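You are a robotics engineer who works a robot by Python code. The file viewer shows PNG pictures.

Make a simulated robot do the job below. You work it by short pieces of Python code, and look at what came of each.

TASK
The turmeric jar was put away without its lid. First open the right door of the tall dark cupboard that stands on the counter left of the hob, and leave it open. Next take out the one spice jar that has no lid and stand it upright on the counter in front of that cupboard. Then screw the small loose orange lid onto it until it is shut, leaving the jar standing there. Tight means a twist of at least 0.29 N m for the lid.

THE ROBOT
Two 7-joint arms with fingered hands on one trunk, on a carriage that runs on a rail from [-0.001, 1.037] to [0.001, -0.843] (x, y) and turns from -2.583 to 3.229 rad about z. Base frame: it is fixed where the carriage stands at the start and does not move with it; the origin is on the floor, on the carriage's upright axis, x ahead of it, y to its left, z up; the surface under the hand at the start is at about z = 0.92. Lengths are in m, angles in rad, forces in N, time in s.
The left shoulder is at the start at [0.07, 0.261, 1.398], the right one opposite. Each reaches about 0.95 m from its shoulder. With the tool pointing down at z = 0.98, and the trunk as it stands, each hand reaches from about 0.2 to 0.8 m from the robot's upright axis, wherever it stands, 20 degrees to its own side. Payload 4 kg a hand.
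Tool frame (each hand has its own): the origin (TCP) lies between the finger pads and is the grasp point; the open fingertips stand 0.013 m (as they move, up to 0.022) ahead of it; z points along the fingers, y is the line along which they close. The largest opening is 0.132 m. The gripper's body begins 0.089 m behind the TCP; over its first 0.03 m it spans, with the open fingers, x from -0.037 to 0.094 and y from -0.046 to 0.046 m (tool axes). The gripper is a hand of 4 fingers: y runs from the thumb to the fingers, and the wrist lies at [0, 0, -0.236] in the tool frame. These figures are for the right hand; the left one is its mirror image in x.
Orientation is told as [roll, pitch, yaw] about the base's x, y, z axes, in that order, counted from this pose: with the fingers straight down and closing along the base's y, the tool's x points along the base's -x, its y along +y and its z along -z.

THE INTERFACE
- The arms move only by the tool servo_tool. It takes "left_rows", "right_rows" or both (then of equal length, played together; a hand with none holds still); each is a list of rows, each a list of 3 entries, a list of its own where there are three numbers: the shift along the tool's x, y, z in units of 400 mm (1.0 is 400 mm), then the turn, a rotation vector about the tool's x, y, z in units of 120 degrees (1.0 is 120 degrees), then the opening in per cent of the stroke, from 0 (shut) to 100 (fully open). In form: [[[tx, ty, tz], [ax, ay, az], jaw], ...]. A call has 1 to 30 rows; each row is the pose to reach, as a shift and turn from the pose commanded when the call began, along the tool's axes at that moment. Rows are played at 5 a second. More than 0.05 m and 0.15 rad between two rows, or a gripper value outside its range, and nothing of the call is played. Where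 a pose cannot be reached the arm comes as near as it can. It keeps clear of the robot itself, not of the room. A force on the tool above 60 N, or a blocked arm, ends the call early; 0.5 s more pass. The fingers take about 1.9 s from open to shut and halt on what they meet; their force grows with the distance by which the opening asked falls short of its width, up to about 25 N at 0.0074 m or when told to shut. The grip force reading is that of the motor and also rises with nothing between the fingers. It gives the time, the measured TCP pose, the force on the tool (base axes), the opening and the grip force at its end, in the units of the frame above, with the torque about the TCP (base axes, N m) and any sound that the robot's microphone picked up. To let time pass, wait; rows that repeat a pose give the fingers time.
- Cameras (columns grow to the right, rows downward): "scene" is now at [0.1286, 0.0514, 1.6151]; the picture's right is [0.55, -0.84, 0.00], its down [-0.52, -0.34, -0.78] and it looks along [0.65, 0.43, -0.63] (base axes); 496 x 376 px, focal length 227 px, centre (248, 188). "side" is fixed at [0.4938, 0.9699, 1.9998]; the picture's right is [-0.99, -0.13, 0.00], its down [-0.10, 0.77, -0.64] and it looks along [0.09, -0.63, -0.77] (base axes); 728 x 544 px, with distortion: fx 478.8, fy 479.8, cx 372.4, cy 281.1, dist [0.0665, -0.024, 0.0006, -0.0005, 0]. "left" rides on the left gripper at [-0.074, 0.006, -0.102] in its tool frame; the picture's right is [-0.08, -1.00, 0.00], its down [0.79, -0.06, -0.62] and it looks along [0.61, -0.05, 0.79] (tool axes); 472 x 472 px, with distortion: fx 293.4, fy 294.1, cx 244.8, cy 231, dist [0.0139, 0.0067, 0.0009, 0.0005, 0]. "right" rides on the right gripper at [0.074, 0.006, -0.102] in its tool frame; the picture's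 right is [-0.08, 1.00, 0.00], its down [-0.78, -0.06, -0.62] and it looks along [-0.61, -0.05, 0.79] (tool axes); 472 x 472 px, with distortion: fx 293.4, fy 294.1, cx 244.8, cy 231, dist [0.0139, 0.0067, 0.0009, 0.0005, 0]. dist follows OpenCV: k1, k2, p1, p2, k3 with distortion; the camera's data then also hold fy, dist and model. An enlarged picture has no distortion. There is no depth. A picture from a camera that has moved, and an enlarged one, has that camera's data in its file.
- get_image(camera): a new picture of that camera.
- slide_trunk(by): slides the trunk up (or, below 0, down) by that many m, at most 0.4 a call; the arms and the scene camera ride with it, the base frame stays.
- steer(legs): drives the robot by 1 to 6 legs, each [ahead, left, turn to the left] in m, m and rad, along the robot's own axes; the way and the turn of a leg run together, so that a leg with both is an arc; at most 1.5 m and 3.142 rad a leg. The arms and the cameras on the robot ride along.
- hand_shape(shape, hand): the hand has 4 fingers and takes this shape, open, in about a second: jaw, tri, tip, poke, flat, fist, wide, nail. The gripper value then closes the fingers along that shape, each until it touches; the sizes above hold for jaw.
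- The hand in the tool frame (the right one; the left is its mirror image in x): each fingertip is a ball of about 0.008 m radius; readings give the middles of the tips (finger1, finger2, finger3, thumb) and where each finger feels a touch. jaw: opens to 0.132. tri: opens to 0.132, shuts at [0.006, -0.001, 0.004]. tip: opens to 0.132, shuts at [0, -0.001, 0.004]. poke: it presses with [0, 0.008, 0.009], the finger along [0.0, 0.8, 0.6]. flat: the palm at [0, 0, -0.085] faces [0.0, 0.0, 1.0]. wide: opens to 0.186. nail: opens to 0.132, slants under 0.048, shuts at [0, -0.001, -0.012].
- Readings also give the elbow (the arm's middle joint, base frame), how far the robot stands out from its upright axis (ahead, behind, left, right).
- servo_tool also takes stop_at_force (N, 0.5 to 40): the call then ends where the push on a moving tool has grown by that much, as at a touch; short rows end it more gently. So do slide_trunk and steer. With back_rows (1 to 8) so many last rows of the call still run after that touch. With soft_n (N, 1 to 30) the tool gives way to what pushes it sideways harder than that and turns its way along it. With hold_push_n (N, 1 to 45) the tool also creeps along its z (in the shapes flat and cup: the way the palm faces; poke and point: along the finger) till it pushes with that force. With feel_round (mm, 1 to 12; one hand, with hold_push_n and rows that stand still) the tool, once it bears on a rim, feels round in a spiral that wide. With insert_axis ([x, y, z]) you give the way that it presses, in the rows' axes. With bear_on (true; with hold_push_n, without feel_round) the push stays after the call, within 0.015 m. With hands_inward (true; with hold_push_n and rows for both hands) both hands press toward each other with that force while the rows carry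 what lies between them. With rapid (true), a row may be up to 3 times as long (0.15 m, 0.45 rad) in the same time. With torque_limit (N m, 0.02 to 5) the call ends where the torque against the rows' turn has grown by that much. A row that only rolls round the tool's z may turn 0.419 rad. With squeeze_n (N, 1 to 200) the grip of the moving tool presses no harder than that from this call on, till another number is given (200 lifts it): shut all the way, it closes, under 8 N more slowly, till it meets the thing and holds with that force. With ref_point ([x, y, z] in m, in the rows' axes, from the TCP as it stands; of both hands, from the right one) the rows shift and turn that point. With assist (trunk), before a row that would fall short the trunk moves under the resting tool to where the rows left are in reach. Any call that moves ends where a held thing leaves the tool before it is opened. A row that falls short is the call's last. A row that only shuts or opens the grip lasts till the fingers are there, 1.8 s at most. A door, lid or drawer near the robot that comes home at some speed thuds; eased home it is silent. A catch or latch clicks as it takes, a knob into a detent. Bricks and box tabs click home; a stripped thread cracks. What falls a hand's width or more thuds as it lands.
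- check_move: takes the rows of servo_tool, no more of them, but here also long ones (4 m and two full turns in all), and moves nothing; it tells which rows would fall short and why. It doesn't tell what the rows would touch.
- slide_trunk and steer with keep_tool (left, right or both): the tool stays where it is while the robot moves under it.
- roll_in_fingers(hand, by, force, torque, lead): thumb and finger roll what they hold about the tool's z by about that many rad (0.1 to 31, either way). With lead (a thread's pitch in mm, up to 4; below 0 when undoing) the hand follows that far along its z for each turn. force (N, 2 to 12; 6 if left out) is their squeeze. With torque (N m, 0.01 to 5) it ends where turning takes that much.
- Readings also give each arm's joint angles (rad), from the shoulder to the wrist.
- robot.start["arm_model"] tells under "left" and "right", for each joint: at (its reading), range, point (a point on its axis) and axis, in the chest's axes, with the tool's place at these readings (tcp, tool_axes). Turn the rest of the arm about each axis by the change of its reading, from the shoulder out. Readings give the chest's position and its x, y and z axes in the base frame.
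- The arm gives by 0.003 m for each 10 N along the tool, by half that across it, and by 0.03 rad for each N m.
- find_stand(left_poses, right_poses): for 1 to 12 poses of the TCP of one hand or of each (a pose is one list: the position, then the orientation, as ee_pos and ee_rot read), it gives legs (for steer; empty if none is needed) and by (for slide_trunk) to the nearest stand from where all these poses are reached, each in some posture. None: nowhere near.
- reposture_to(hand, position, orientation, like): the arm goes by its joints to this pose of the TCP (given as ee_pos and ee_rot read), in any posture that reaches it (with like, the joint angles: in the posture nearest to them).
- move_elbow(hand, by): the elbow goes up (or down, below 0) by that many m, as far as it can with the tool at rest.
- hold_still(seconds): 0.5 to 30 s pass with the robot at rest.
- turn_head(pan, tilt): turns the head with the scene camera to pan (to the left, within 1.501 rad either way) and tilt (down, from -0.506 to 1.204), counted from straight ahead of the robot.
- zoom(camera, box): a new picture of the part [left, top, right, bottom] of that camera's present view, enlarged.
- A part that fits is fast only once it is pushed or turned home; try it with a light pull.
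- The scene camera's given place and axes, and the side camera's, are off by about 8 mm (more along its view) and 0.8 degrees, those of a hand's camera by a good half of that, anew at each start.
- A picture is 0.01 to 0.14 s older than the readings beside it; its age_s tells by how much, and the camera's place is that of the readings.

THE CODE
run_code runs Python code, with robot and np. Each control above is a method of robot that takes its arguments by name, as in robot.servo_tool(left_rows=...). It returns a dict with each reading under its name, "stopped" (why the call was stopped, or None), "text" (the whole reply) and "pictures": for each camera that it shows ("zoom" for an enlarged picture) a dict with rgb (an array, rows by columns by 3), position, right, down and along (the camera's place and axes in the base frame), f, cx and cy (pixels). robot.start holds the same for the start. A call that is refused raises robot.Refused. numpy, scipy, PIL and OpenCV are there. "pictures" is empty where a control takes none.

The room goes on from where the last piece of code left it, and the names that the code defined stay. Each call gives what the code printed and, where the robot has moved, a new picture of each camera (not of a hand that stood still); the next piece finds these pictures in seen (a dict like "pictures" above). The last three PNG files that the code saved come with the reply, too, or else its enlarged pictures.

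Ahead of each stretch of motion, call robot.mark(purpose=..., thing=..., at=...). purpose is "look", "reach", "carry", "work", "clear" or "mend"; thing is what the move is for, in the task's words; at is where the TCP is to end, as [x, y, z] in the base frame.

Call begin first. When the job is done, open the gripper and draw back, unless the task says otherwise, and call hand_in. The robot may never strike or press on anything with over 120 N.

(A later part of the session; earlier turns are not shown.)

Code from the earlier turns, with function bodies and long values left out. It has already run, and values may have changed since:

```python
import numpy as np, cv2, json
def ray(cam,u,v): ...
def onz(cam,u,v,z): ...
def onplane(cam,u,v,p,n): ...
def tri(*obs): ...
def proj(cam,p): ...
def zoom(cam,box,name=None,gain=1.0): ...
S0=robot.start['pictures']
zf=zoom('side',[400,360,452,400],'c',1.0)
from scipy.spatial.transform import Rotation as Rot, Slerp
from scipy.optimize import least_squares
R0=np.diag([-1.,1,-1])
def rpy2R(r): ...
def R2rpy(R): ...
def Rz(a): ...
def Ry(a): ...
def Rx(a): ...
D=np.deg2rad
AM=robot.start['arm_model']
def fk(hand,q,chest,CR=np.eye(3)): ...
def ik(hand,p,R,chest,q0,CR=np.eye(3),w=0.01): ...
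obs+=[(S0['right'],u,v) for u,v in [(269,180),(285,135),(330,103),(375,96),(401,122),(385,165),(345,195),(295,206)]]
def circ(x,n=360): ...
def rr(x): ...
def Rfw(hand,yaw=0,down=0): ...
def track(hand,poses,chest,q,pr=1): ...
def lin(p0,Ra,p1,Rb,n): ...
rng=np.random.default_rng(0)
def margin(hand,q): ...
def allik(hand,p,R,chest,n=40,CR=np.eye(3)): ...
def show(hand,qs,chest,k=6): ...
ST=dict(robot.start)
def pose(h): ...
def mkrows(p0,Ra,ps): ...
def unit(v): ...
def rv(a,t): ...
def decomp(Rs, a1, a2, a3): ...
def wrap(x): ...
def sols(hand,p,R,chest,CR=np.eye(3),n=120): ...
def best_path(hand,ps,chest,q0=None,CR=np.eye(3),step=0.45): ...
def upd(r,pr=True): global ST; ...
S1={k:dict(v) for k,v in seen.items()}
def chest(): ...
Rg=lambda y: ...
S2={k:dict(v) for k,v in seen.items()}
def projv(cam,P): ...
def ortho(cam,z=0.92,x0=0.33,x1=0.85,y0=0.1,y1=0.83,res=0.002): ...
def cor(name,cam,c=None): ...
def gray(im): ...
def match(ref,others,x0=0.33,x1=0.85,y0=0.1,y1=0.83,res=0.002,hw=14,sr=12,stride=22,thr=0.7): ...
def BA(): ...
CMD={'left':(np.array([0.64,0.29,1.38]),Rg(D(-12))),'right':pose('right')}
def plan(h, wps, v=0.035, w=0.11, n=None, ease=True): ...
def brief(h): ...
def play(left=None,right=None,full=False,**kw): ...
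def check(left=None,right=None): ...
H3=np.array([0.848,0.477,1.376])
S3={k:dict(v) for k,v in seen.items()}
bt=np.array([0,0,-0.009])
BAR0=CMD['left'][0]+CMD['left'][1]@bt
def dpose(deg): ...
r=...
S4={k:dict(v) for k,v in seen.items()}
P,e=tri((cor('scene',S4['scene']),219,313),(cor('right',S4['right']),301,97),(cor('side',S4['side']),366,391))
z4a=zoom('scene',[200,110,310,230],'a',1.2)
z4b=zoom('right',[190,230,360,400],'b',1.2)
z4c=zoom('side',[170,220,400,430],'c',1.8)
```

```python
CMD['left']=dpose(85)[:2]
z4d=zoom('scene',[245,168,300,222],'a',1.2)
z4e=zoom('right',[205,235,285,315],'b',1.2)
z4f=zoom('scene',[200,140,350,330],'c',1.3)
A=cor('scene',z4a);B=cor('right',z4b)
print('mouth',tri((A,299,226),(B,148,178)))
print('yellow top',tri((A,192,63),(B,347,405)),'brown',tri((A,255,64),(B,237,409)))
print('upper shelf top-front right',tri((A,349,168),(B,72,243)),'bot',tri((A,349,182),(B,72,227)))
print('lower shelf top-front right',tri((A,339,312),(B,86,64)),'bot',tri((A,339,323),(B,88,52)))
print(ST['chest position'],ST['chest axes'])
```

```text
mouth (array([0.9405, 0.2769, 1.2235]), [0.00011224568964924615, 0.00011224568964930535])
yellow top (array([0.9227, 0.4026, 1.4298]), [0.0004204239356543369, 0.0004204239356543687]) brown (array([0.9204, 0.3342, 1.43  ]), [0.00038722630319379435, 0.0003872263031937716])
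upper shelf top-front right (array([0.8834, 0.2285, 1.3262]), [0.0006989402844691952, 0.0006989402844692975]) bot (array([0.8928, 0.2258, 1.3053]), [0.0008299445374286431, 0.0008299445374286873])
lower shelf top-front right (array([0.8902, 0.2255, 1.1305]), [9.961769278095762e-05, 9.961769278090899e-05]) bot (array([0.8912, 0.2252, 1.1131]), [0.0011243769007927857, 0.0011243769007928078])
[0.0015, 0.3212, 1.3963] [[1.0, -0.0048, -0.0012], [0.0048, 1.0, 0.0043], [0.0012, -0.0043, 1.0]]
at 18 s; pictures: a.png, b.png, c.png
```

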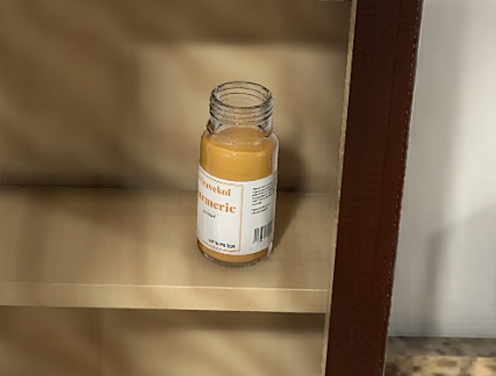

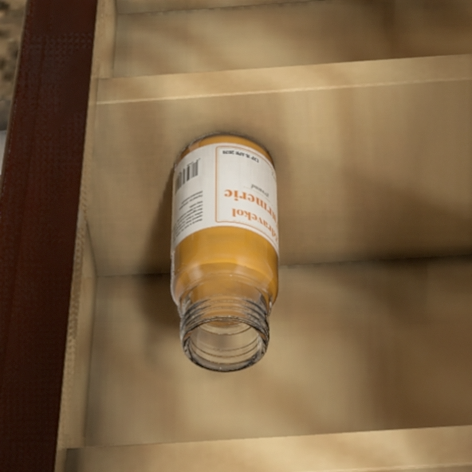

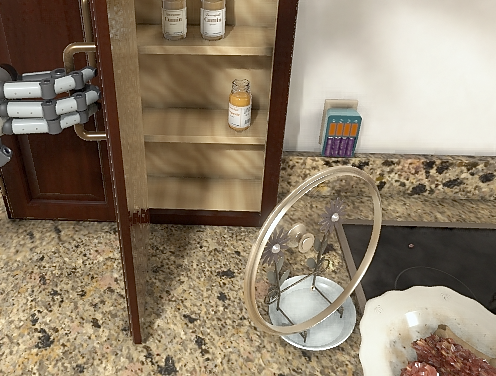

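```python
A=cor('scene',z4d);B=cor('right',z4e)
M,e=tri((A,241,95),(B,225,343));print('mouth',M,e)
d=np.linalg.norm(M-A['position']);print('mouth dia',62/A['f']*((M-A['position'])@A['along']),88/B['f']*((M-B['position'])@B['along']))
Pm=M-[0,0,0.045];print('body dia',80/A['f']*((Pm-A['position'])@A['along']),107/B['f']*((Pm-B['position'])@B['along']))
print('base front',tri((A,235,267),(B,222,132)))
print('shelf corner',tri((A,327,291),(B,97,103)),'back corner',tri((A,335,190),(B,97,276)))
print('frame inner edge', onplane(A,341,130,[0.868,0,0],[1,0,0]),onplane(B,80,200,[0.868,0,0],[1,0,0]))
print('door inner edge',[onplane(cor('scene',z4f),u,v,[0.592,0,0],[1,0,0]) for u,v in((106,0),(141,343),(93,0),(131,343))])
# obstacles
obsc=[(cor('scene',c),u,v) for c,u,v in obs[:10]]+[(cor('side',c),u,v) for c,u,v in obs[10:20]]+[(cor('right',c),u,v) for c,u,v in obs[20:]]
obsc+=[(cor('scene',z4f),u,v) for u,v in[(247,295),(265,230),(305,186),(345,169),(378,215),(365,270),(325,315),(275,335)]]
obs_old=obs;obs=obsc
s=least_squares(rr,[0.6607,0.1543,1.0766,0.6015,-0.132,0.148],diff_step=1e-3);GL=circ(s.x);print(s.x,np.abs(s.fun).max(),GL.min(0),GL.max(0));GLx=s.x
```

```text
mouth [0.9301 0.2771 1.2309] [0.00024021710730398556, 0.0002402171073040215]
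mouth dia 0.034147825762918756 0.03435671856721746
body dia 0.04516418992020872 0.04397286411205616
base front (array([0.9126, 0.2771, 1.1292]), [0.0007674258267765259, 0.000767425826776575])
shelf corner (array([0.8918, 0.2261, 1.1284]), [0.00030553005469568416, 0.00030553005469577914]) back corner (array([0.9906, 0.213 , 1.1355]), [0.0003944294380617483, 0.000394429438061635])
frame inner edge [0.868  0.2291 1.244 ] [0.868  0.2277 1.2098]
door inner edge [array([0.592 , 0.4395, 1.4966]), array([0.592 , 0.4394, 0.9255]), array([0.592 , 0.4528, 1.4965]), array([0.592 , 0.4558, 0.9243])]
[ 0.6655  0.1562  1.0663  0.6208 -0.1458  0.149 ] 0.010533142626875321 [0.577  0.0344 0.9188] [0.7539 0.2781 1.2137]
at 18 s; pictures: none, as the robot has not moved
```

```python
JAR=np.array([0.933,0.277,1.129])
Pd=[];c=GLx[:3]
GLP=np.vstack([c+(GL[::6]-c)*k for k in(1,0.75,0.5,0.25)]+[np.array([[0.70,0.18,1.06]])])
def dbox(P,lo,hi): 
    d=np.maximum(np.maximum(np.array(lo)-P,P-np.array(hi)),0);return np.linalg.norm(d,axis=1)
def ddoor(P):
    a=np.array([0.592,0.447]);b=np.array([0.856,0.467]);t=np.clip((P[:,:2]-a)@(b-a)/((b-a)@(b-a)),0,1)
    return np.linalg.norm(P[:,:2]-a-np.outer(t,b-a),axis=1)-0.011
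def spheres(hand,q,ch,CR,op=0.05):
    p,R,P=fk(hand,q,ch,CR);m=AM[hand]
    # foot of forearm axis
    Rr=np.eye(3)
    for i in range(5): Rr=Rr@rv(unit(m['axis'][i]),q[i]-m['at'][i])
    a5=CR@Rr@unit(m['axis'][4]);F=P[4]+a5*((P[5]-P[4])@a5)
    S=[]
    def seg(a,b,r,n,nm):
        for t in np.linspace(0,1,n): S.append((a+(b-a)*t,r,nm))
    seg(P[2],P[3],0.05,5,'upper');S.append((P[3],0.075,'elbow'));seg(P[4],F,0.043,8,'fore');seg(F,P[5],0.05,3,'wrist')
    seg(P[5],p-R[:,2]*0.12,0.045,4,'palm');sx=1 if hand=='right' else -1
    S.append((p+R@[sx*0.08,0.006,-0.11],0.028,'cam'))
    w=op/2
    for x in(-0.023,0,0.023):
        for y,z in((w+0.008,0.005),(w*0.75+0.024,-0.018),(w*0.45+0.034,-0.048),(0.036,-0.09)):
            S.append((p+R@[x,y,z],0.0105,'fing'))
            if x==0:S.append((p+R@[x,-y,z],0.012,'thumb'))
    return np.array([s[0] for s in S]),np.array([s[1] for s in S]),[s[2] for s in S],F,P
def clear(hand,q,ch,CR,op=0.05):
    C,r,nm,F,P=spheres(hand,q,ch,CR,op)
    ds={'glass':np.linalg.norm(C[:,None]-GLP[None],axis=2).min(1)-0.006,'door':ddoor(C),
        'wallR':dbox(C,[0.866,0.19,0.9],[1,0.228,2.3]),'shelfU':dbox(C,[0.886,0.2,1.305],[1,0.47,1.326]),'shelfL':dbox(C,[0.888,0.2,1.11],[1,0.47,1.129]),
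        'counter':dbox(C,[0.335,-2,0],[1,0.835,0.917]),'plate':dbox(C,[0.37,-0.14,0],[0.64,0.12,0.97]),'pot':dbox(C,[0.45,-0.5,0],[0.8,-0.14,1.08])}
    out={k:(v-r) for k,v in ds.items()}
    return {k:(round(float(v.min()),3),nm[int(v.argmin())]) for k,v in out.items()}
def stand(yb,th,dz=0): return np.array([0,yb,1.3974+dz]),Rz(th)
GR=JAR+[0,0,0.042]
def jarpath(yaw,ph,yaw2=55):
    R=Rfw('right',D(yaw),D(ph));zf=np.array([np.cos(D(yaw)),np.sin(D(yaw)),0]);g=GR+zf*0.006
    W=[(g-zf*0.13+[0,0,0.03],R),(g,R),(g-zf*0.12+[0,0,0.03],R),(np.array([0.68,0.335,1.27]),Rfw('right',D(8),D(ph))),(np.array([0.53,0.34,1.25]),Rfw('right',D(40),D(ph))),(np.array([0.47,0.38,1.1]),Rfw('right',D(yaw2),D(ph))),(np.array([0.47,0.385,0.959]),Rfw('right',D(yaw2),D(ph)))]
    ps=[W[0]]
    for a,b in zip(W[:-1],W[1:]): ps+=lin(*a,*b,4)
    return ps
for yb,th in((0.45,0),(0.55,0),(0.40,20),(0.48,20)):
    ch,CR=stand(yb,D(th));ps=jarpath(-10,12)
    qs=allik('right',*ps[4],ch,n=30,CR=CR);print('stand',yb,th,len(qs))
    for q in qs[:8]:
        cl=clear('right',q,ch,CR);C,r,nm,F,P=spheres('right',q,ch,CR)
        print('  ',np.round(q,2),'elb',np.round(P[3],2),'F',np.round(F,2),cl['glass'],cl['door'],cl['wallR'],cl['shelfU'],cl['shelfL'])
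```

```text
stand 0.45 0 18
   [ 1.44  0.16 -2.22  0.81  0.1  -0.76 -2.55] elb [0.44 0.15 1.33] F [0.69 0.28 1.17] (-0.02, 'fore') (0.079, 'wrist') (-0.002, 'fing') (0.022, 'cam') (0.008, 'fing')
   [ 1.34  0.19 -1.94  0.77 -0.03 -0.76 -2.71] elb [0.43 0.15 1.3 ] F [0.69 0.29 1.16] (-0.029, 'fore') (0.079, 'wrist') (-0.002, 'fing') (0.022, 'cam') (0.008, 'fing')
   [ 0.97  0.02 -0.35  0.9   2.67  0.63 -0.8 ] elb [0.39 0.19 1.21] F [0.71 0.27 1.26] (0.002, 'fore') (0.079, 'wrist') (-0.002, 'fing') (0.022, 'cam') (0.008, 'fing')
   [ 0.94 -0.13 -0.32  0.58 -1.02 -0.49  2.84] elb [0.39 0.25 1.21] F [0.7  0.34 1.16] (-0.003, 'fore') (0.057, 'wrist') (-0.002, 'fing') (0.022, 'cam') (0.008, 'fing')
   [ 1.25  0.18 -1.69  0.74 -0.16 -0.75 -2.85] elb [0.42 0.15 1.28] F [0.7  0.3  1.16] (-0.033, 'fore') (0.079, 'wrist') (-0.002, 'fing') (0.022, 'cam') (0.008, 'fing')
   [ 0.91 -0.28  0.38  0.93  2.54  0.39 -1.44] elb [0.37 0.28 1.2 ] F [0.7  0.25 1.23] (-0.009, 'fore') (0.079, 'wrist') (-0.002, 'fing') (0.022, 'cam') (0.008, 'fing')
   [ 0.95 -0.28  0.18  0.56 -1.44 -0.35  2.74] elb [0.38 0.29 1.21] F [0.7  0.34 1.16] (0.019, 'fore') (0.051, 'wrist') (-0.002, 'fing') (0.022, 'cam') (0.008, 'fing')
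   [ 0.91 -0.3   0.43  0.93  2.54  0.37 -1.5 ] elb [0.37 0.29 1.2 ] F [0.7  0.25 1.22] (-0.01, 'fore') (0.079, 'wrist') (-0.002, 'fing') (0.022, 'cam') (0.008, 'fing')
stand 0.55 0 19
   [ 0.92  0.12 -0.59  0.75 -0.63 -0.5   2.78] elb [0.38 0.26 1.19] F [0.7  0.34 1.16] (-0.001, 'fore') (0.053, 'wrist') (-0.002, 'fing') (0.022, 'cam') (0.008, 'fing')
   [ 0.94  0.15 -0.68  0.75 -0.59 -0.52  2.84] elb [0.38 0.25 1.2 ] F [0.7  0.34 1.16] (-0.006, 'fore') (0.057, 'wrist') (-0.002, 'fing') (0.022, 'cam') (0.008, 'fing')
   [ 0.94  0.16 -0.69  0.75 -0.59 -0.52  2.85] elb [0.38 0.25 1.2 ] F [0.7  0.34 1.16] (-0.007, 'fore') (0.057, 'wrist') (-0.002, 'fing') (0.022, 'cam') (0.008, 'fing')
   [ 1.13  0.34 -1.37  0.81 -0.32 -0.63 -3.  ] elb [0.4  0.19 1.25] F [0.7  0.31 1.16] (-0.029, 'fore') (0.078, 'wrist') (-0.002, 'fing') (0.022, 'cam') (0.008, 'fing')
   [ 1.13  0.34 -1.37  0.81 -0.32 -0.63 -3.  ] elb [0.4  0.19 1.25] F [0.7  0.31 1.16] (-0.029, 'fore') (0.078, 'wrist') (-0.002, 'fing') (0.022, 'cam') (0.008, 'fing')
   [ 1.13  0.34 -1.37  0.81 -0.32 -0.63 -3.  ] elb [0.4  0.19 1.25] F [0.7  0.31 1.16] (-0.029, 'fore') (0.078, 'wrist') (-0.002, 'fing') (0.022, 'cam') (0.008, 'fing')
   [ 1.04 -0.37  1.1   0.82 -2.86  0.2  -2.93] elb [0.38 0.4  1.23] F [0.7  0.3  1.16] (0.026, 'fore') (0.041, 'fore') (-0.002, 'fing') (0.022, 'cam') (0.008, 'fing')
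   [ 1.61  0.24 -2.19  0.82 -2.86  0.64  0.39] elb [0.44 0.22 1.39] F [0.73 0.34 1.28] (0.062, 'wrist') (0.058, 'wrist') (-0.002, 'fing') (0.022, 'cam') (0.008, 'fing')
stand 0.4 20 24
   [ 0.66  0.05 -0.02  1.15 -0.83 -0.69  2.44] elb [0.4  0.25 1.12] F [0.71 0.36 1.17] (-0.003, 'fore') (0.035, 'wrist') (-0.002, 'fing') (0.022, 'cam') (0.008, 'fing')
   [ 1.51  0.68 -2.19  1.32  0.04 -1.09 -2.53] elb [0.51 0.08 1.36] F [0.69 0.28 1.17] (-0.025, 'fore') (0.079, 'wrist') (-0.002, 'fing') (0.022, 'cam') (0.008, 'fing')
   [ 1.24  0.72 -1.7   1.28 -0.12 -1.09 -2.79] elb [0.5  0.07 1.29] F [0.69 0.3  1.16] (-0.042, 'fore') (0.079, 'wrist') (-0.002, 'fing') (0.022, 'cam') (0.008, 'fing')
   [ 0.67 -0.08  0.46  1.41  2.69  0.61 -1.49] elb [0.39 0.28 1.12] F [0.7  0.25 1.22] (-0.027, 'fore') (0.079, 'wrist') (-0.002, 'fing') (0.022, 'cam') (0.008, 'fing')
   [ 1.16  0.71 -1.56  1.27 -0.17 -1.08 -2.87] elb [0.49 0.07 1.28] F [0.7  0.3  1.16] (-0.043, 'fore') (0.079, 'wrist') (-0.002, 'fing') (0.022, 'cam') (0.008, 'fing')
   [ 1.74 -0.32  2.28  1.4   0.41 -0.53 -0.89] elb [0.46 0.39 1.44] F [0.71 0.26 1.26] (0.041, 'wrist') (0.036, 'fore') (-0.002, 'fing') (0.022, 'cam') (0.008, 'fing')
   [ 0.74  0.47 -0.35  1.38  2.8   0.96 -0.67] elb [0.44 0.11 1.17] F [0.71 0.27 1.27] (-0.016, 'fore') (0.079, 'wrist') (-0.002, 'fing') (0.022, 'cam') (0.008, 'fing')
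   [ 1.68 -0.35  2.44  1.13 -2.14  0.46  1.6 ] elb [0.45 0.4  1.41] F [0.72 0.38 1.22] (0.062, 'wrist') (-0.011, 'fore') (-0.002, 'fing') (0.022, 'cam') (0.008, 'fing')
stand 0.48 20 18
   [ 0.66 -0.02  0.28  1.25 -0.66 -0.57  2.02] elb [0.39 0.34 1.12] F [0.72 0.37 1.19] (0.048, 'fore') (0.02, 'wrist') (-0.002, 'fing') (0.022, 'cam') (0.008, 'fing')
   [ 1.23  0.88 -1.71  1.34 -0.16 -0.99 -2.75] elb [0.48 0.09 1.31] F [0.69 0.29 1.16] (-0.041, 'fore') (0.079, 'wrist') (-0.002, 'fing') (0.022, 'cam') (0.008, 'fing')
   [ 1.08  0.87 -1.46  1.33 -0.22 -0.98 -2.88] elb [0.47 0.09 1.28] F [0.7  0.3  1.16] (-0.042, 'fore') (0.079, 'wrist') (-0.002, 'fing') (0.022, 'cam') (0.008, 'fing')
   [ 1.83  0.62 -2.48  1.32 -2.86  0.96  0.63] elb [0.52 0.18 1.46] F [0.73 0.35 1.27] (0.062, 'wrist') (0.044, 'wrist') (-0.002, 'fing') (0.022, 'cam') (0.008, 'fing')
   [ 1.72  0.75 -2.57  1.38  0.03 -0.99 -2.27] elb [0.51 0.13 1.42] F [0.69 0.27 1.18] (-0.012, 'fore') (0.079, 'wrist') (-0.002, 'fing') (0.022, 'cam') (0.008, 'fing')
   [ 1.72  0.75 -2.57  1.38  0.03 -0.99 -2.27] elb [0.51 0.13 1.42] F [0.69 0.27 1.18] (-0.012, 'fore') (0.079, 'wrist') (-0.002, 'fing') (0.022, 'cam') (0.008, 'fing')
   [ 1.87 -0.01  2.57  1.43  0.26 -0.74 -1.15] elb [0.5  0.37 1.48] F [0.71 0.26 1.25] (0.027, 'wrist') (0.033, 'elbow') (-0.002, 'fing') (0.022, 'cam') (0.008, 'fing')
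   [ 1.73 -0.2   2.57  1.25 -2.49  0.61  1.78] elb [0.48 0.44 1.43] F [0.72 0.38 1.21] (0.062, 'wrist') (-0.031, 'fore') (-0.002, 'fing') (0.022, 'cam') (0.008, 'fing')
at 18 s; pictures: none, as the robot has not moved
```

```python
import time
_M={h:dict(P=np.array(AM[h]['point']),A=np.array([unit(a) for a in AM[h]['axis']]),at=np.array(AM[h]['at']),rg=np.array(AM[h]['range']),tcp=np.array(AM[h]['tcp']),T=Rot.from_matrix(np.array(AM[h]['tool_axes']).T).as_matrix()) for h in('left','right')}
for m in _M.values():
    m['K']=[np.array([[0,-a[2],a[1]],[a[2],0,-a[0]],[-a[1],a[0],0]]) for a in m['A']];m['K2']=[k@k for k in m['K']]
I3=np.eye(3)
def fkj(h,q,ch,CR):
    m=_M[h];R=CR;t=ch;P=np.empty((7,3));A=np.empty((7,3));d=q-m['at'];s=np.sin(d);c=1-np.cos(d)
    for i in range(7):
        P[i]=R@m['P'][i]+t;A[i]=R@m['A'][i];R=R@(I3+s[i]*m['K'][i]+c[i]*m['K2'][i]);t=P[i]-R@m['P'][i]
    p=R@m['tcp']+t
    return p,R@m['T'],P,A
def lg(R):
    v=np.array([R[2,1]-R[1,2],R[0,2]-R[2,0],R[1,0]-R[0,1]])/2;s=np.linalg.norm(v);a=np.arctan2(s,(np.trace(R)-1)/2)
    return v*(a/s if s>1e-9 else 1)
def ikf(h,p,R,ch,CR,q,it=25,W=None):
    rg=_M[h]['rg'];q=np.array(q,float)
    for k in range(it):
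        pp,RR,P,A=fkj(h,q,ch,CR);e=np.r_[p-pp,0.25*lg(R@RR.T)]
        if e@e<1e-8: break
        J=np.vstack([np.cross(A,pp-P).T,0.25*A.T]);w=np.ones(7) if W is None else W.copy()
        for _ in range(3):
            dq=w*(J.T@np.linalg.solve((J*w)@J.T+1e-5*np.eye(6),e));dq*=min(1,0.4/np.abs(dq).max())
            hit=((q+dq<rg[:,0])|(q+dq>rg[:,1]))&(w>0)
            if not hit.any(): break
            w[hit]=0
        q=np.clip(q+dq,rg[:,0],rg[:,1])
    return q,np.linalg.norm(e)
def spheres(hand,q,ch,CR,op=0.05):
    p,R,P,A=fkj(hand,np.array(q,float),ch,CR);F=P[4]+A[4]*((P[5]-P[4])@A[4]);L=lambda a,b,n:a+np.outer(np.linspace(0,1,n),b-a)
    sx=1 if hand=='right' else -1;w=op/2;f=[(w+0.008,0.005),(w*0.75+0.024,-0.018),(w*0.45+0.034,-0.048),(0.036,-0.09)]
    loc=np.array([[sx*0.08,0.006,-0.11]]+[[x,y,z] for x in(-0.023,0,0.023) for y,z in f]+[[0,-y,z] for y,z in f])
    C=np.vstack([L(P[2],P[3],5),P[3][None],L(P[4],F,8),L(F,P[5],3),L(P[5],p-R[:,2]*0.12,4),p+loc@R.T])
    r=np.r_[[.05]*5,.075,[.043]*8,[.05]*3,[.045]*4,.028,[.0105]*12,[.012]*4]
    return C,r,['upper']*5+['elbow']+['fore']*8+['wrist']*3+['palm']*4+['cam']+['fing']*12+['thumb']*4,F,P
def allik(h,p,R,ch,n=60,CR=I3):
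    rg=_M[h]['rg'];out=[]
    for k in range(n):
        q,e=ikf(h,p,R,ch,CR,rng.uniform(rg[:,0],rg[:,1]),it=40)
        if e<1e-3 and all(np.abs(q-o).max()>0.2 for o in out): out.append(q)
    return out
def evalpath(h,ps,q,ch,CR,keys=('glass','door','counter','plate','pot')):
    Q=[];cl=9;mg=9;wh=None
    for i,pr in enumerate(ps):
        q,e=ikf(h,pr[0],pr[1],ch,CR,q)
        if e>1.5e-3: return None
        Q.append(q);c=clear(h,q,ch,CR);mg=min(mg,margin(h,q).min())
        for k in keys:
            if c[k][0]<cl and not(k=='counter' and c[k][1] in('fing','thumb','palm')): cl=c[k][0];wh=(i,k,c[k][1])
    return cl,mg,wh,np.array(Q)
t0=time.time();res=[]
for yb,th in((0.5,0),(0.58,0),(0.45,15),(0.55,15),(0.62,-10)):
  for dz in(0,0.06):
    for ph in(12,20):
        ch,CR=stand(yb,D(th),dz);ps=jarpath(-12,ph)[4:]
        for q in allik('right',*ps[0],ch,n=25,CR=CR):
            o=evalpath('right',ps,q,ch,CR)
            if o: res.append((min(o[0],o[1]*0.2),yb,th,dz,ph,o))
res.sort(key=lambda x:-x[0]);print(time.time()-t0)
for x in res[:16]: print(x[1:5],'cl',x[5][0],'mg %.2f'%x[5][1],x[5][2],np.round(x[5][3][0],2),np.round(x[5][3][-1],2))
```

```text
4.0032408237457275
(0.58, 0, 0, 20) cl 0.009 mg 0.04 (4, 'door', 'wrist') [ 1.05  0.28 -0.97  0.83 -0.14 -0.68  2.76] [ 0.03  1.01 -0.94  1.91  0.04  0.13  2.12]
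(0.55, 15, 0.06, 20) cl 0.007 mg 0.03 (0, 'glass', 'fore') [ 1.33  0.79 -1.97  1.19 -0.01 -0.81 -2.66] [ 1.08  1.03 -2.49  1.63 -1.66 -0.95 -1.88]
(0.5, 0, 0.06, 20) cl 0.013 mg 0.02 (2, 'glass', 'wrist') [ 1.44  0.17 -2.4   0.74  0.3  -0.62 -2.52] [ 1.13  0.71 -2.37  1.55 -1.63 -0.72 -1.88]
(0.55, 15, 0.06, 20) cl 0.004 mg 0.03 (0, 'glass', 'fore') [ 0.69  0.5  -0.56  1.12 -0.33 -0.76  2.73] [-0.52  0.71 -0.32  1.75 -0.47  0.32  2.39]
(0.58, 0, 0, 20) cl 0.028 mg 0.02 (20, 'plate', 'wrist') [ 1.44  0.39 -1.57  0.78 -2.76  0.62 -0.3 ] [ 1.28  0.98 -2.35  1.71 -1.91 -0.6  -1.66]
(0.5, 0, 0, 20) cl 0.04 mg 0.01 (4, 'door', 'wrist') [ 1.47  0.25 -1.65  0.73 -2.76  0.71 -0.2 ] [ 0.56  0.98 -1.28  1.89 -2.83 -0.   -1.02]
(0.5, 0, 0.06, 20) cl 0.007 mg 0.01 (0, 'glass', 'fore') [ 1.22  0.2  -1.72  0.66  0.   -0.66 -2.92] [ 0.77  0.87 -1.75  1.58 -2.08 -0.37 -1.71]
(0.45, 15, 0, 20) cl 0.006 mg 0.01 (20, 'plate', 'wrist') [ 1.5   0.64 -1.7   1.16 -2.82  0.98 -0.02] [-0.06  1.01 -0.81  1.89 -1.88 -0.14 -2.15]
(0.5, 0, 0, 20) cl 0.023 mg 0.01 (4, 'door', 'wrist') [ 1.62  0.15 -2.15  0.68 -2.47  0.61  0.04] [ 0.56  0.98 -1.27  1.89 -2.84 -0.   -1.01]
(0.45, 15, 0, 20) cl 0.012 mg 0.01 (20, 'plate', 'wrist') [ 1.72  0.53 -2.16  1.13 -2.65  0.89  0.24] [-0.12  0.98 -0.69  1.91 -2.08 -0.07 -1.97]
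(0.5, 0, 0.06, 20) cl 0.013 mg 0.00 (4, 'door', 'wrist') [ 1.03  0.09 -1.01  0.57 -0.39 -0.6   3.  ] [ 0.05  0.75 -1.    1.76 -0.04  0.07  2.07]
(0.5, 0, 0.06, 20) cl 0.034 mg 0.00 (4, 'door', 'wrist') [ 1.42  0.15 -1.8   0.57 -2.77  0.6  -0.04] [ 0.49  0.89 -1.27  1.7  -2.84 -0.12 -1.09]
(0.58, 0, 0, 20) cl 0.007 mg 0.00 (0, 'glass', 'fore') [ 1.16  0.37 -1.33  0.86 -0.02 -0.68  3.  ] [-0.05  0.94 -0.79  1.81 -0.46  0.24  2.58]
(0.45, 15, 0.06, 20) cl 0.007 mg 0.00 (20, 'plate', 'wrist') [ 1.59  0.51 -2.5   1.19  0.25 -0.89 -2.36] [ 1.07  0.82 -2.48  1.69 -1.37 -0.98 -2.1 ]
(0.55, 15, 0, 20) cl 0.013 mg 0.00 (2, 'glass', 'wrist') [ 1.73  0.74 -2.5   1.32  0.16 -0.8  -2.44] [ 0.73  1.3  -1.84  1.84 -1.9  -0.59 -1.84]
(0.58, 0, 0.06, 20) cl 0.011 mg 0.00 (2, 'glass', 'wrist') [ 1.49  0.27 -2.54  0.77  0.2  -0.52 -2.33] [ 1.04  0.93 -2.14  1.53 -2.06 -0.61 -1.57]
at 18 s; pictures: none, as the robot has not moved
```

```python
ch,CR=np.array([0,0.328,1.3974]),Rz(0.0037)
qa=np.array([1.7,0.307,-1.937,2.054,-0.059,-1.527,0.349]);qb=np.array([1.644,0.058,-1.93,1.302,0.007,-1.117,0.354]);qc=np.array([1.47,0.808,-1.653,1.873,-0.709,-0.218,0.607]);qd=np.array([0.993,0.876,-0.923,1.546,-0.497,0.918,0.209])
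segs=[(qa,lin(*fkj('left',qa,ch,CR)[:2],*fkj('left',qb,ch,CR)[:2],18),qb),(qb,[dpose(a) for a in np.linspace(1,50,26)],qc),(qc,[dpose(a) for a in np.linspace(52,85,16)],qd)]
for q,ps,qe in segs:
    for pr in ps: q,e=ikf('left',pr[0],pr[1],ch,CR,q)
    print('minnorm',np.round(q,2),'real',np.round(qe,2))
# finger outline at opening 0.046 (left camera, picture S3), in the tool frame
pL,RL=np.array([0.8155,0.2437,1.376]),Rg(D(-7));c=cor('left',S3['left'])
for nm,u,v,x in [('thumb tip',320,213,0),('thumb IP',362,222,-0.011),('thumb MCP',447,284,-0.012),('f tip',182,152,-0.023),('f DIP',121,144,-0.033),('f PIP',40,193,-0.034)]:
    print(nm,RL.T@(onplane(c,u,v,pL+RL[:,0]*x,RL[:,0])-pL))
pL,RL=pose('left');c=cor('side',z4c)
for nm,u,v,x in [('thumb MCP',451,210,0.012),('thumb IP',491,179,0.011),('f PIP',560,186,0.034),('f DIP',531,153,0.033),('f out',583,205,0.023),('palm',433,310,0),('palm',587,310,0),('wrist',511,490,0.05),('wristL',425,500,0),('wristR',580,500,0)]:
    print(nm,RL.T@(onplane(c,u,v,pL+RL[:,0]*x,RL[:,0])-pL))
```

```text
minnorm [ 1.66  0.06 -1.95  1.3   0.02 -1.12  0.37] real [ 1.64  0.06 -1.93  1.3   0.01 -1.12  0.35]
minnorm [ 1.48  0.8  -1.66  1.88 -0.7  -0.23  0.6 ] real [ 1.47  0.81 -1.65  1.87 -0.71 -0.22  0.61]
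minnorm [ 1.    0.88 -0.94  1.54 -0.47  0.92  0.19] real [ 0.99  0.88 -0.92  1.55 -0.5   0.92  0.21]
thumb tip [ 0.     -0.032   0.0034]
thumb IP [-0.011  -0.0403 -0.0172]
thumb MCP [-0.012  -0.0545 -0.046 ]
f tip [-0.023   0.0261  0.0039]
f DIP [-0.033   0.0402 -0.0164]
f PIP [-0.034   0.0467 -0.0473]
thumb MCP [ 0.012  -0.0377 -0.0419]
thumb IP [ 0.011  -0.0143 -0.0165]
f PIP [ 0.034   0.0301 -0.0406]
f DIP [ 0.033   0.0117 -0.0136]
f out [ 0.023   0.044  -0.0467]
palm [-0.     -0.0448 -0.1072]
palm [ 0.      0.0464 -0.1074]
wrist [ 0.05    0.0094 -0.2442]
wristL [-0.     -0.0395 -0.2265]
wristR [-0.      0.0428 -0.2266]
at 18 s; pictures: none, as the robot has not moved
```

```python
def spheres(hand,q,ch,CR,op=0.05):
    p,R,P,A=fkj(hand,np.array(q,float),ch,CR);F=P[4]+A[4]*((P[5]-P[4])@A[4]);L=lambda a,b,n:a+np.outer(np.linspace(0,1,n),b-a)
    sx=1 if hand=='right' else -1;w=op/2;f=[(w+0.008,0.005),(w*0.8+0.022,-0.017),(w*0.55+0.038,-0.047),(0.036,-0.09)]
    loc=np.array([[sx*0.08,0.006,-0.11]]+[[x,y,z] for x in(-0.023,0,0.023) for y,z in f]+[[0,-y,z] for y,z in f])
    C=np.vstack([L(P[2],P[3],5),P[3][None],L(P[4],F,8),L(F,P[5],3),L(P[5],p-R[:,2]*0.12,4),p+loc@R.T])
    r=np.r_[[.05]*5,.075,[.043]*8,[.048]*3,[.045]*4,.028,[.0105]*12,[.012]*4]
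    return C,r,['upper']*5+['elbow']+['fore']*8+['wrist']*3+['palm']*4+['cam']+['fing']*12+['thumb']*4,F,P
def armclear(h,q,ch,CR):
    C,r,nm,F,P=spheres(h,q,ch,CR,0.045)
    g=(np.linalg.norm(C[:,None]-GLP[None],axis=2).min(1)-0.006-r).min();d=(ddoor(C)-r).min()
    c=(dbox(C[:17],[0.335,-2,0],[1,0.835,0.917])-r[:17]).min();pl=(dbox(C,[0.37,-0.14,0],[0.64,0.12,0.96])-r).min()
    Cc=(C[3:]-ch)@CR;b=(dbox(Cc,[-0.12,-0.16,-0.3],[0.14,0.16,0.12])-r[3:]).min()
    return np.array([g,d,c+0.01,pl,b+0.01])
def jpath(h,x,n=3):
    yb,th,dz,y1,z1,a1,y2,z2,a2,x3,y3,z3,a3,a4=x;yaw=D(-22);ph=D(12)
    R=Rfw(h,yaw,ph);zf=np.array([np.cos(yaw),np.sin(yaw),0]);g=GR+zf*0.005
    dest=np.array([0.47,0.385,0.959]) if h=='right' else np.array([0.47,0.53,0.959])
    W=[(g,R),(g-zf*0.02+[0,0,0.012],R),(np.array([0.83,y1,z1]),Rfw(h,a1,ph)),(np.array([0.66,y2,z2]),Rfw(h,a2,ph)),(np.array([x3,y3,z3]),Rfw(h,a3,ph)),(dest+[0,0,0.08],Rfw(h,a4,ph)),(dest,Rfw(h,a4,ph))]
    ps=[W[0]]
    for k,(a,b) in enumerate(zip(W[:-1],W[1:])):
        for t in np.linspace(0,1,(1,2,4,4,4,2)[k]+1)[1:]:
            ps.append((a[0]+(b[0]-a[0])*t,Rot.from_rotvec(lg(b[1]@a[1].T)*t).as_matrix()@a[1]))
    return ps
def score(h,x,q,det=False):
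    ch,CR=stand(x[0],x[1],x[2]);sc=[];Q=[]
    for i,(p,R) in enumerate(jpath(h,x)):
        qn,e=ikf(h,p,R,ch,CR,q)
        if e>1.5e-3: return -1+i*0.01,(Q[0] if Q else q)
        jump=np.abs(qn-q).max() if i else 0;q=qn;Q.append(q)
        sc.append(np.r_[armclear(h,q,ch,CR),margin(h,q).min()*0.15,(q[3]-0.45)*0.2,(1.0-jump)*0.1])
    sc=np.array(sc)
    if det: return sc,np.array(Q)
    return sc.min()+0.05*np.sort(sc.min(1))[:8].mean(),Q[0]
def optimise(h,x,q,lo,hi,it=250):
    s,q=score(h,x,q);sg=(hi-lo)*0.12
    for k in range(it):
        x2=np.clip(x+sg*rng.normal(size=len(x))*(rng.random(len(x))<0.35)*(1-0.7*k/it),lo,hi)
        s2,q2=score(h,x2,q+rng.normal(size=7)*0.15*(rng.random()<0.4))
        if s2>s: s,x,q=s2,x2,q2
    return s,x,q
t0=time.time();OUT=[]
lo=np.array([0.3,D(-5),-0.1,0.31,1.185,D(-22),0.3,1.18,D(-20),0.45,0.28,1.05,D(-10),D(20)]);hi=np.array([0.7,D(30),0.06,0.35,1.24,D(0),0.38,1.35,D(40),0.58,0.42,1.35,D(70),D(80)])
x=np.array([0.52,0,0.0,0.325,1.21,D(-15),0.34,1.27,D(5),0.52,0.35,1.2,D(35),D(50)])
ch,CR=stand(*x[:3]);qs=allik('right',*jpath('right',x)[0],ch,n=40,CR=CR)
qs.sort(key=lambda q:-score('right',x,q)[0])
for q in qs[:4]+[q for q in qs if q[4]>1.5][:2]:
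    s,xx,qq=optimise('right',x,q,lo,hi,150);OUT.append(('right',s,xx,qq));print('R %.3f'%s,np.round(xx,2),np.round(qq,2))
print(time.time()-t0)
```

```text
R 0.029 [ 0.67 -0.08 -0.02  0.32  1.21 -0.14  0.31  1.25 -0.21  0.53  0.37  1.27
  0.58  0.61] [ 1.42  0.27 -2.2   0.62  0.13 -0.61 -2.57]
R 0.029 [ 0.67 -0.07 -0.02  0.33  1.22 -0.12  0.33  1.26  0.2   0.52  0.34  1.19
  0.33  0.99] [ 1.4   0.28 -2.12  0.62  0.09 -0.61 -2.61]
R 0.029 [ 0.62  0.01  0.06  0.31  1.22 -0.16  0.32  1.3  -0.34  0.5   0.37  1.18
  0.65  0.7 ] [ 1.29  0.31 -2.12  0.61 -0.   -0.71 -2.49]
R 0.029 [ 0.7   0.04  0.04  0.31  1.2  -0.19  0.32  1.26  0.07  0.47  0.35  1.16
  0.32  0.92] [ 1.24  0.51 -1.83  0.68 -0.19 -0.63 -2.59]
R -0.920 [ 0.54 -0.03  0.    0.33  1.21 -0.31  0.34  1.27 -0.21  0.52  0.36  1.2
  0.61  0.87] [ 1.21  0.17 -0.98  0.74  2.85  0.84 -0.27]
R -0.890 [ 0.35  0.01 -0.06  0.31  1.19 -0.26  0.35  1.28 -0.28  0.53  0.35  1.16
  0.4   0.87] [ 1.3  -0.35 -0.07  0.35  1.95  0.8  -0.35]
14.718279123306274
at 18 s; pictures: none, as the robot has not moved
```

```python
t0=time.time()
loL=np.array([-0.2,D(-45),-0.1,0.31,1.185,D(-22),0.3,1.18,D(-40),0.45,0.28,1.05,D(-70),D(-90)]);hiL=np.array([0.35,D(5),0.06,0.35,1.24,D(0),0.38,1.35,D(10),0.58,0.42,1.35,D(0),D(-30)])
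x=np.array([0.0,0,0.0,0.325,1.21,D(-15),0.34,1.27,D(-10),0.52,0.35,1.2,D(-35),D(-55)])
ch,CR=stand(*x[:3]);qs=allik('left',*jpath('left',x)[0],ch,n=40,CR=CR)
qs.sort(key=lambda q:-score('left',x,q)[0])
for q in qs[:5]:
    s,xx,qq=optimise('left',x,q,loL,hiL,150);OUT.append(('left',s,xx,qq));print('L %.3f'%s,np.round(xx,2),np.round(qq,2))
print(time.time()-t0)
```

```text
L 0.029 [ 0.04  0.06  0.04  0.31  1.24 -0.14  0.32  1.24  0.08  0.52  0.34  1.16
 -0.81 -0.86] [ 1.19  0.26 -1.42  0.69  1.22  0.05  1.65]
L 0.029 [ 0.    0.09 -0.01  0.31  1.21 -0.11  0.34  1.2  -0.08  0.53  0.34  1.12
 -0.5  -1.09] [ 1.06  0.05 -0.19  0.71  0.98 -0.55  0.78]
L 0.016 [-0.   -0.04  0.02  0.31  1.21 -0.22  0.34  1.32 -0.27  0.52  0.31  1.13
 -0.51 -0.98] [ 1.07  0.52 -1.26  0.81  0.27  0.08  2.5 ]
L 0.003 [ 0.01  0.05 -0.03  0.32  1.2  -0.13  0.34  1.29 -0.05  0.56  0.33  1.24
 -0.64 -0.88] [ 1.61 -0.1   2.28  0.52 -0.63 -0.72 -0.21]
L 0.029 [-0.03  0.03 -0.01  0.31  1.22 -0.2   0.32  1.25 -0.13  0.51  0.35  1.14
 -0.55 -0.77] [ 1.24  0.47 -1.29  0.86  1.69 -0.13  1.14]
14.068711757659912
at 18 s; pictures: none, as the robot has not moved
```

```python
DEST=np.array([0.49,0.555,0.959])
def jpath(h,x,n=3):
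    yb,th,dz,y1,z1,a1,y2,z2,a2,x3,y3,z3,a3,a4=x;yaw=D(-21);ph=D(12)
    R=Rfw(h,yaw,ph);zf=np.array([np.cos(yaw),np.sin(yaw),0]);g=GR+zf*0.005
    W=[(g,R),(g-zf*0.02+[0,0,0.012],R),(np.array([0.83,y1,z1]),Rfw(h,a1,ph)),(np.array([0.66,y2,z2]),Rfw(h,a2,ph)),(np.array([x3,y3,z3]),Rfw(h,a3,ph)),(DEST+[-0.01,-0.02,0.07],Rfw(h,a4,ph)),(DEST,Rfw(h,a4,ph))]
    ps=[W[0]]
    for k,(a,b) in enumerate(zip(W[:-1],W[1:])):
        for t in np.linspace(0,1,(1,2,4,4,5,2)[k]+1)[1:]:
            ps.append((a[0]+(b[0]-a[0])*t,Rot.from_rotvec(lg(b[1]@a[1].T)*t).as_matrix()@a[1]))
    return ps
def score(h,x,q,det=False):
    ch,CR=stand(x[0],x[1],x[2]);sc=[];Q=[]
    for i,(p,R) in enumerate(jpath(h,x)):
        qn,e=ikf(h,p,R,ch,CR,q)
        if e>1.5e-3: return -1+i*0.01,(Q[0] if Q else q)
        jump=np.abs(qn-q).max() if i else 0;q=qn;Q.append(q)
        sc.append(np.r_[armclear(h,q,ch,CR),margin(h,q).min()*0.15,(q[3]-0.4)*0.2,(0.7-jump)*0.15])
    sc=np.array(sc)
    if det: return sc,np.array(Q)
    w=sc.copy();w[:3,1]+=0.015
    return -0.008*np.log(np.exp(-w/0.008).sum()),Q[0]
lo=np.array([0.5,0,0,0.305,1.185,D(-21),0.3,1.18,D(-20),0.45,0.28,1.05,D(-10),D(35)]);hi=np.array([0.75,1e-9,1e-9,0.35,1.235,D(0),0.38,1.35,D(40),0.56,0.42,1.35,D(70),D(80)])
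t0=time.time();O2=[]
for o in (OUT[1],OUT[2],OUT[3]):
    x=np.clip(o[2],lo,hi);x[0]=0.66;s,xx,qq=optimise('right',x,o[3],lo,hi,450);O2.append((s,xx,qq));print('%.4f'%s,np.round(xx,3),np.round(qq,2))
O2.sort(key=lambda o:-o[0]);XB,QB=O2[0][1:]
sc,Q=score('right',XB,QB,True);ch,CR=stand(*XB[:3])
for s,q in zip(sc,Q):
    C,r,nm,F,P=spheres('right',q,ch,CR);print(np.round(s[:5],3),np.round(q,2),np.round(P[3],2),np.round(F,2))
print(time.time()-t0)
```

```text
0.0188 [ 0.75   0.     0.     0.323  1.235 -0.128  0.325  1.296  0.316  0.487
  0.352  1.175  0.309  0.899] [ 1.36  0.51 -2.03  0.63 -0.12 -0.5  -2.5 ]
0.0183 [ 0.75   0.     0.     0.321  1.235 -0.12   0.323  1.271  0.273  0.504
  0.361  1.166  0.364  0.901] [ 1.34  0.51 -1.97  0.63 -0.14 -0.5  -2.54]
0.0187 [ 0.75   0.     0.     0.311  1.235 -0.182  0.321  1.279  0.273  0.45
  0.366  1.156  0.391  1.026] [ 1.37  0.51 -2.08  0.64 -0.11 -0.5  -2.47]
[0.031 0.04  0.214 0.251 0.267] [ 1.36  0.51 -2.03  0.63 -0.12 -0.5  -2.5 ] [0.4  0.33 1.31] [0.7  0.33 1.17]
[0.034 0.031 0.224 0.262 0.28 ] [ 1.4   0.6  -2.02  0.86 -0.1  -0.62 -2.56] [0.39 0.3  1.33] [0.68 0.34 1.18]
[0.032 0.033 0.249 0.273 0.304] [ 1.48  0.79 -2.02  1.21 -0.18 -0.67 -2.59] [0.35 0.24 1.36] [0.63 0.33 1.2 ]
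[0.043 0.036 0.274 0.288 0.32 ] [ 1.55  0.94 -2.03  1.46 -0.24 -0.66 -2.63] [0.31 0.21 1.38] [0.59 0.32 1.23]
[0.059 0.061 0.289 0.286 0.334] [ 1.58  1.08 -2.02  1.61 -0.34 -0.56 -2.64] [0.27 0.17 1.39] [0.54 0.3  1.24]
[0.071 0.062 0.304 0.287 0.346] [ 1.6   1.22 -2.01  1.72 -0.43 -0.44 -2.64] [0.23 0.15 1.39] [0.51 0.27 1.26]
[0.068 0.064 0.32  0.291 0.357] [ 1.61  1.35 -1.96  1.8  -0.53 -0.29 -2.61] [0.18 0.13 1.39] [0.47 0.24 1.28]
[0.079 0.066 0.343 0.301 0.365] [ 1.49  1.47 -1.76  1.84 -0.79 -0.08 -2.42] [0.14 0.12 1.39] [0.44 0.21 1.3 ]
[0.065 0.059 0.324 0.283 0.368] [ 1.23  1.56 -1.57  1.93 -1.07 -0.13 -2.17] [0.1  0.12 1.39] [0.41 0.21 1.28]
[0.062 0.058 0.301 0.261 0.349] [ 1.16  1.63 -1.61  2.02 -1.24 -0.23 -2.04] [0.08 0.12 1.39] [0.37 0.21 1.26]
[0.071 0.074 0.273 0.241 0.32 ] [ 1.11  1.69 -1.69  2.09 -1.35 -0.35 -2.  ] [0.06 0.12 1.4 ] [0.32 0.22 1.23]
[0.095 0.104 0.249 0.227 0.295] [ 1.04  1.73 -1.77  2.15 -1.44 -0.48 -1.98] [0.04 0.12 1.41] [0.28 0.22 1.2 ]
[0.106 0.095 0.223 0.207 0.288] [ 1.03  1.64 -1.79  2.1  -1.6  -0.48 -1.88] [0.07 0.12 1.39] [0.3  0.24 1.18]
[0.124 0.073 0.198 0.19  0.282] [ 1.01  1.54 -1.8   2.04 -1.76 -0.47 -1.78] [0.1  0.12 1.37] [0.32 0.25 1.15]
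[0.138 0.061 0.175 0.179 0.276] [ 1.01  1.43 -1.81  1.98 -1.91 -0.47 -1.68] [0.13 0.12 1.35] [0.34 0.27 1.13]
[0.163 0.069 0.152 0.177 0.271] [ 1.02  1.32 -1.84  1.91 -2.05 -0.47 -1.57] [0.17 0.14 1.33] [0.36 0.29 1.11]
[0.142 0.08  0.123 0.183 0.268] [ 1.04  1.21 -1.87  1.83 -2.19 -0.49 -1.47] [0.2  0.15 1.31] [0.39 0.31 1.08]
[0.138 0.078 0.088 0.17  0.269] [ 0.97  1.12 -1.86  1.73 -2.16 -0.54 -1.51] [0.22 0.17 1.28] [0.39 0.32 1.05]
[0.138 0.077 0.053 0.159 0.274] [ 0.91  1.04 -1.86  1.63 -2.15 -0.59 -1.53] [0.23 0.18 1.26] [0.4  0.33 1.01]
21.88157081604004
at 18 s; pictures: none, as the robot has not moved
```

```python
c=cor('scene',S4['scene']);print('hood',onplane(c,356,21,[0.99,0,0],[1,0,0]),onplane(c,495,18,[0.99,0,0],[1,0,0]))
c=cor('left',S2['left']);print('hood front',tri((c,163,240),(cor('scene',S4['scene']),356,21)))
LID,e=tri((cor('side',zf),364,303),(cor('right',S1['right']),278.5,23.5),(cor('scene',S1['scene']),230.5,365),(cor('scene',S0['scene']),217,258.5));print('lid top',LID,e)
ch,CR=np.array([0,0.328,1.3974]),Rz(0.0037)
YB=0.72;chB,CRB=stand(YB,0)
XB[0]=YB;sc,Q=score('right',XB,QB,True);print(sc.min(0))
RDY=(np.array([0.56,0.30,1.32]),Rfw('right',D(15),D(12)))
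q=Q[6]
for p,R in lin(*fkj('right',q,chB,CRB)[:2],*RDY,6): q,e=ikf('right',p,R,chB,CRB,q)
qr=q;print('ready',np.round(qr,2))
q0=np.array(ST['right_joint angles'])
def simq(h,ps,q,ch,CR,sub=2):
    Q=[];prev=fkj(h,q,ch,CR)[:2];emax=0
    for pr in ps:
        for p,R in lin(*prev,pr[0],pr[1],sub): q,e=ikf(h,p,R,ch,CR,q);emax=max(emax,e)
        prev=pr[:2];Q.append(q)
    return np.array(Q),emax
ps=[fkj('right',q0+(qr-q0)*t,ch,CR)[:2] for t in np.linspace(0,1,21)[1:]]
Q2,e=simq('right',ps,q0,ch,CR);print(e)
for pr,q in list(zip(ps,Q2))[1::2]: print(pr[0],np.round(pr[1][:,2],2),np.round(q,2))
```

```text
hood [0.99   0.0497 1.7369] [ 0.99   -0.3396  1.7399]
hood front (array([0.9925, 0.053 , 1.738 ]), [0.003958459745916222, 0.003958459745916208])
lid top [0.4485 0.3973 0.9308] [0.0010922128463324494, 0.0023992779805500097, 0.0008920090550229007, 0.002506446125519492]
[0.0271 0.0309 0.0429 0.1537 0.2471 0.0451 0.0604 0.0535]
ready [ 1.35  1.74 -1.67  2.25 -0.36 -0.27 -2.89]
6.315465634539264e-05
[0.5799 0.2772 1.549 ] [ 0.2   0.11 -0.97] [ 2.22  0.27 -1.41  1.37  1.99 -1.81 -0.46]
[0.663  0.2069 1.5288] [ 0.41  0.14 -0.9 ] [ 2.13  0.44 -1.46  1.47  1.74 -1.63 -0.73]
[0.7257 0.1272 1.508 ] [ 0.6   0.11 -0.79] [ 2.06  0.6  -1.52  1.56  1.5  -1.44 -1.  ]
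[0.7634 0.047  1.4876] [ 0.76  0.05 -0.65] [ 1.99  0.76 -1.59  1.66  1.24 -1.25 -1.25]
[ 0.7755 -0.0239  1.4678] [ 0.86 -0.01 -0.5 ] [ 1.94  0.93 -1.68  1.76  0.98 -1.06 -1.49]
[ 0.7643 -0.0779  1.4477] [ 0.93 -0.04 -0.36] [ 1.89  1.09 -1.76  1.86  0.69 -0.89 -1.73]
[ 0.734  -0.1102  1.4252] [ 0.97 -0.03 -0.24] [ 1.85  1.25 -1.84  1.95  0.39 -0.74 -1.99]
[ 0.6884 -0.1203  1.3975] [ 0.99  0.04 -0.16] [ 1.81  1.41 -1.92  2.04  0.12 -0.59 -2.27]
[ 0.6304 -0.1116  1.3626] [ 0.98  0.14 -0.15] [ 1.79  1.57 -1.98  2.15 -0.1  -0.44 -2.62]
[ 0.5615 -0.0899  1.32  ] [ 0.94  0.26 -0.21] [ 1.43  1.74 -1.75  2.26 -0.32 -0.28 -2.94]
at 18 s; pictures: none, as the robot has not moved
```

```python
pR0,RR0=fkj('right',q0,ch,CR)[:2]
def ready_path(y,n=16):
    xr,yr,zr,yaw,ph,bx,bz,k=y;pe=np.array([xr,yr-(YB-0.328),zr]);ps=[]
    for t in np.linspace(0,1,n+1)[1:]:
        p=pR0+(pe-pR0)*t+np.array([bx,0,bz])*4*t*(1-t)
        ps.append((p,Rz(yaw*t)@Ry((-np.pi/2+ph)*t**k)@R0@Rz(-np.pi*t)))
    return ps
def approach(y):
    W=jpath('right',XB);a=(np.array(y[:3]),Rfw('right',y[3],y[4]))
    return lin(*a,*W[4],4)+W[3::-1]
def total(y,det=False):
    Qa,e1=simq('right',ready_path(y),q0,ch,CR,1);ap=approach(y);Qb,e2=simq('right',ap,Qa[-1],chB,CRB,1)
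    if max(e1,e2)>2e-3: return -1-max(e1,e2)
    mg=min(margin('right',q).min() for q in np.vstack([Qa[3:],Qb]));cl=min(armclear('right',q,chB,CRB).min() for q in Qb)
    wr=np.array([fkj('right',q,ch,CR)[2][5] for q in Qa]);hood=dbox(wr,[0.54,-1,1.73],[1,0.055,2.2]).min()-0.09
    s,_=score('right',XB,Qb[-1])
    if det: return Qa,Qb,mg,cl,hood,s
    return min(s+0.012,mg*0.1,cl,hood)-0.01*abs(y[5])-0.01*abs(y[6])
lo=np.array([0.54,0.27,1.30,D(-5),D(12),-0.05,-0.08,0.6]);hi=np.array([0.62,0.32,1.38,D(25),D(45),0.15,0.08,1.6])
y=np.array([0.58,0.30,1.32,D(10),D(30),0.08,0,1]);s=total(y);t0=time.time()
for k in range(150):
    y2=np.clip(y+(hi-lo)*0.2*rng.normal(size=8)*(rng.random(8)<0.4),lo,hi);s2=total(y2)
    if s2>s:s,y=s2,y2
print(s,np.round(y,3),time.time()-t0);Qa,Qb,mg,cl,hood,s=total(y,True);print(mg,cl,hood,s);print(np.round(Qa[1::3],2));print(np.round(Qb,2));YR=y
# left: from the door to above the lid
def Rdn(a): return Rz(a)@R0
qL=np.array(ST['left_joint angles'])
rl=dpose(81.5);back=rl[0]-rl[1][:,2]*0.06
W=[rl[:2],(back,rl[1]),(np.array([0.50,0.53,1.27]),Rx(D(45))@Rg(D(-90))),(np.array([0.449,0.41,1.06]),Rdn(D(90))),(np.array([0.449,0.397,0.93]),Rdn(D(90)))]
psL=[]
for a,b in zip(W[:-1],W[1:]): psL+=lin(*a,*b,4)
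QL,e=simq('left',psL,qL,ch,CR);print(e)
for pr,q in zip(psL,QL): print(np.round(pr[0],3),np.round(q,2),np.round(armclear('left',q,ch,CR),3))
```

```text
0.0035801351118659734 [ 0.566  0.299  1.3   -0.087  0.209  0.103 -0.021  1.546] 4.423699140548706
0.048202247064901727 0.025594351813407037 0.03390575310884257 0.009332870110139621
[[ 2.18  0.24 -1.37  1.39  2.08 -1.96 -0.63]
 [ 2.02  0.45 -1.36  1.64  1.8  -1.86 -1.28]
 [ 1.91  0.71 -1.41  1.94  1.5  -1.7  -1.89]
 [ 1.79  1.01 -1.52  2.24  1.08 -1.47 -2.43]
 [ 1.61  1.36 -1.71  2.44  0.41 -1.17 -2.87]]
[[ 1.45  1.44 -1.85  2.24 -0.24 -0.89 -2.93]
 [ 1.45  1.31 -1.84  2.07 -0.23 -0.83 -2.89]
 [ 1.44  1.18 -1.83  1.88 -0.23 -0.74 -2.86]
 [ 1.42  1.06 -1.81  1.66 -0.25 -0.64 -2.82]
 [ 1.41  0.91 -1.81  1.5  -0.19 -0.73 -2.81]
 [ 1.36  0.77 -1.81  1.24 -0.16 -0.73 -2.76]
 [ 1.32  0.58 -1.81  0.89 -0.12 -0.68 -2.72]
 [ 1.29  0.5  -1.81  0.68 -0.15 -0.57 -2.67]]
7.7984296658006e-05
[0.613 0.49  1.376] [ 0.96  0.91 -0.91  1.6  -0.51  0.85  0.22] [0.278 0.012 0.294 0.522 0.308]
[0.61  0.505 1.376] [ 0.95  0.93 -0.89  1.6  -0.49  0.87  0.2 ] [0.29  0.027 0.297 0.532 0.311]
[0.607 0.52  1.376] [ 0.93  0.96 -0.88  1.6  -0.47  0.9   0.19] [0.302 0.042 0.301 0.542 0.314]
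[0.604 0.534 1.376] [ 0.92  0.98 -0.86  1.59 -0.45  0.93  0.18] [0.314 0.057 0.305 0.553 0.317]
[0.578 0.533 1.35 ] [ 1.01  1.05 -0.95  1.63 -0.59  0.99  0.27] [0.306 0.061 0.334 0.538 0.327]
[0.552 0.532 1.323] [ 1.1   1.09 -1.04  1.68 -0.73  1.07  0.37] [0.3   0.061 0.356 0.524 0.333]
[0.526 0.531 1.296] [ 1.19  1.11 -1.11  1.73 -0.89  1.15  0.48] [0.288 0.066 0.372 0.513 0.335]
[0.5  0.53 1.27] [ 1.27  1.1  -1.18  1.79 -1.04  1.25  0.6 ] [0.278 0.077 0.383 0.496 0.315]
[0.487 0.5   1.218] [ 1.33  1.01 -1.27  1.86 -1.26  1.26  0.78] [0.235 0.067 0.376 0.436 0.298]
[0.475 0.47  1.165] [ 1.37  0.87 -1.38  1.9  -1.47  1.31  0.99] [0.198 0.056 0.368 0.378 0.284]
[0.462 0.44  1.112] [ 1.39  0.7  -1.5   1.89 -1.64  1.39  1.18] [0.168 0.036 0.362 0.323 0.271]
[0.449 0.41  1.06 ] [ 1.38  0.49 -1.61  1.82 -1.77  1.49  1.34] [0.139 0.024 0.341 0.273 0.258]
[0.449 0.407 1.028] [ 1.33  0.47 -1.64  1.78 -1.82  1.44  1.33] [0.134 0.025 0.309 0.261 0.259]
[0.449 0.403 0.995] [ 1.29  0.45 -1.67  1.74 -1.86  1.4   1.32] [0.132 0.026 0.276 0.252 0.257]
[0.449 0.4   0.962] [ 1.24  0.43 -1.69  1.69 -1.91  1.36  1.31] [0.128 0.027 0.244 0.247 0.251]
[0.449 0.397 0.93 ] [ 1.19  0.41 -1.72  1.63 -1.95  1.31  1.29] [0.115 0.028 0.211 0.244 0.244]
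at 18 s; pictures: none, as the robot has not moved
```

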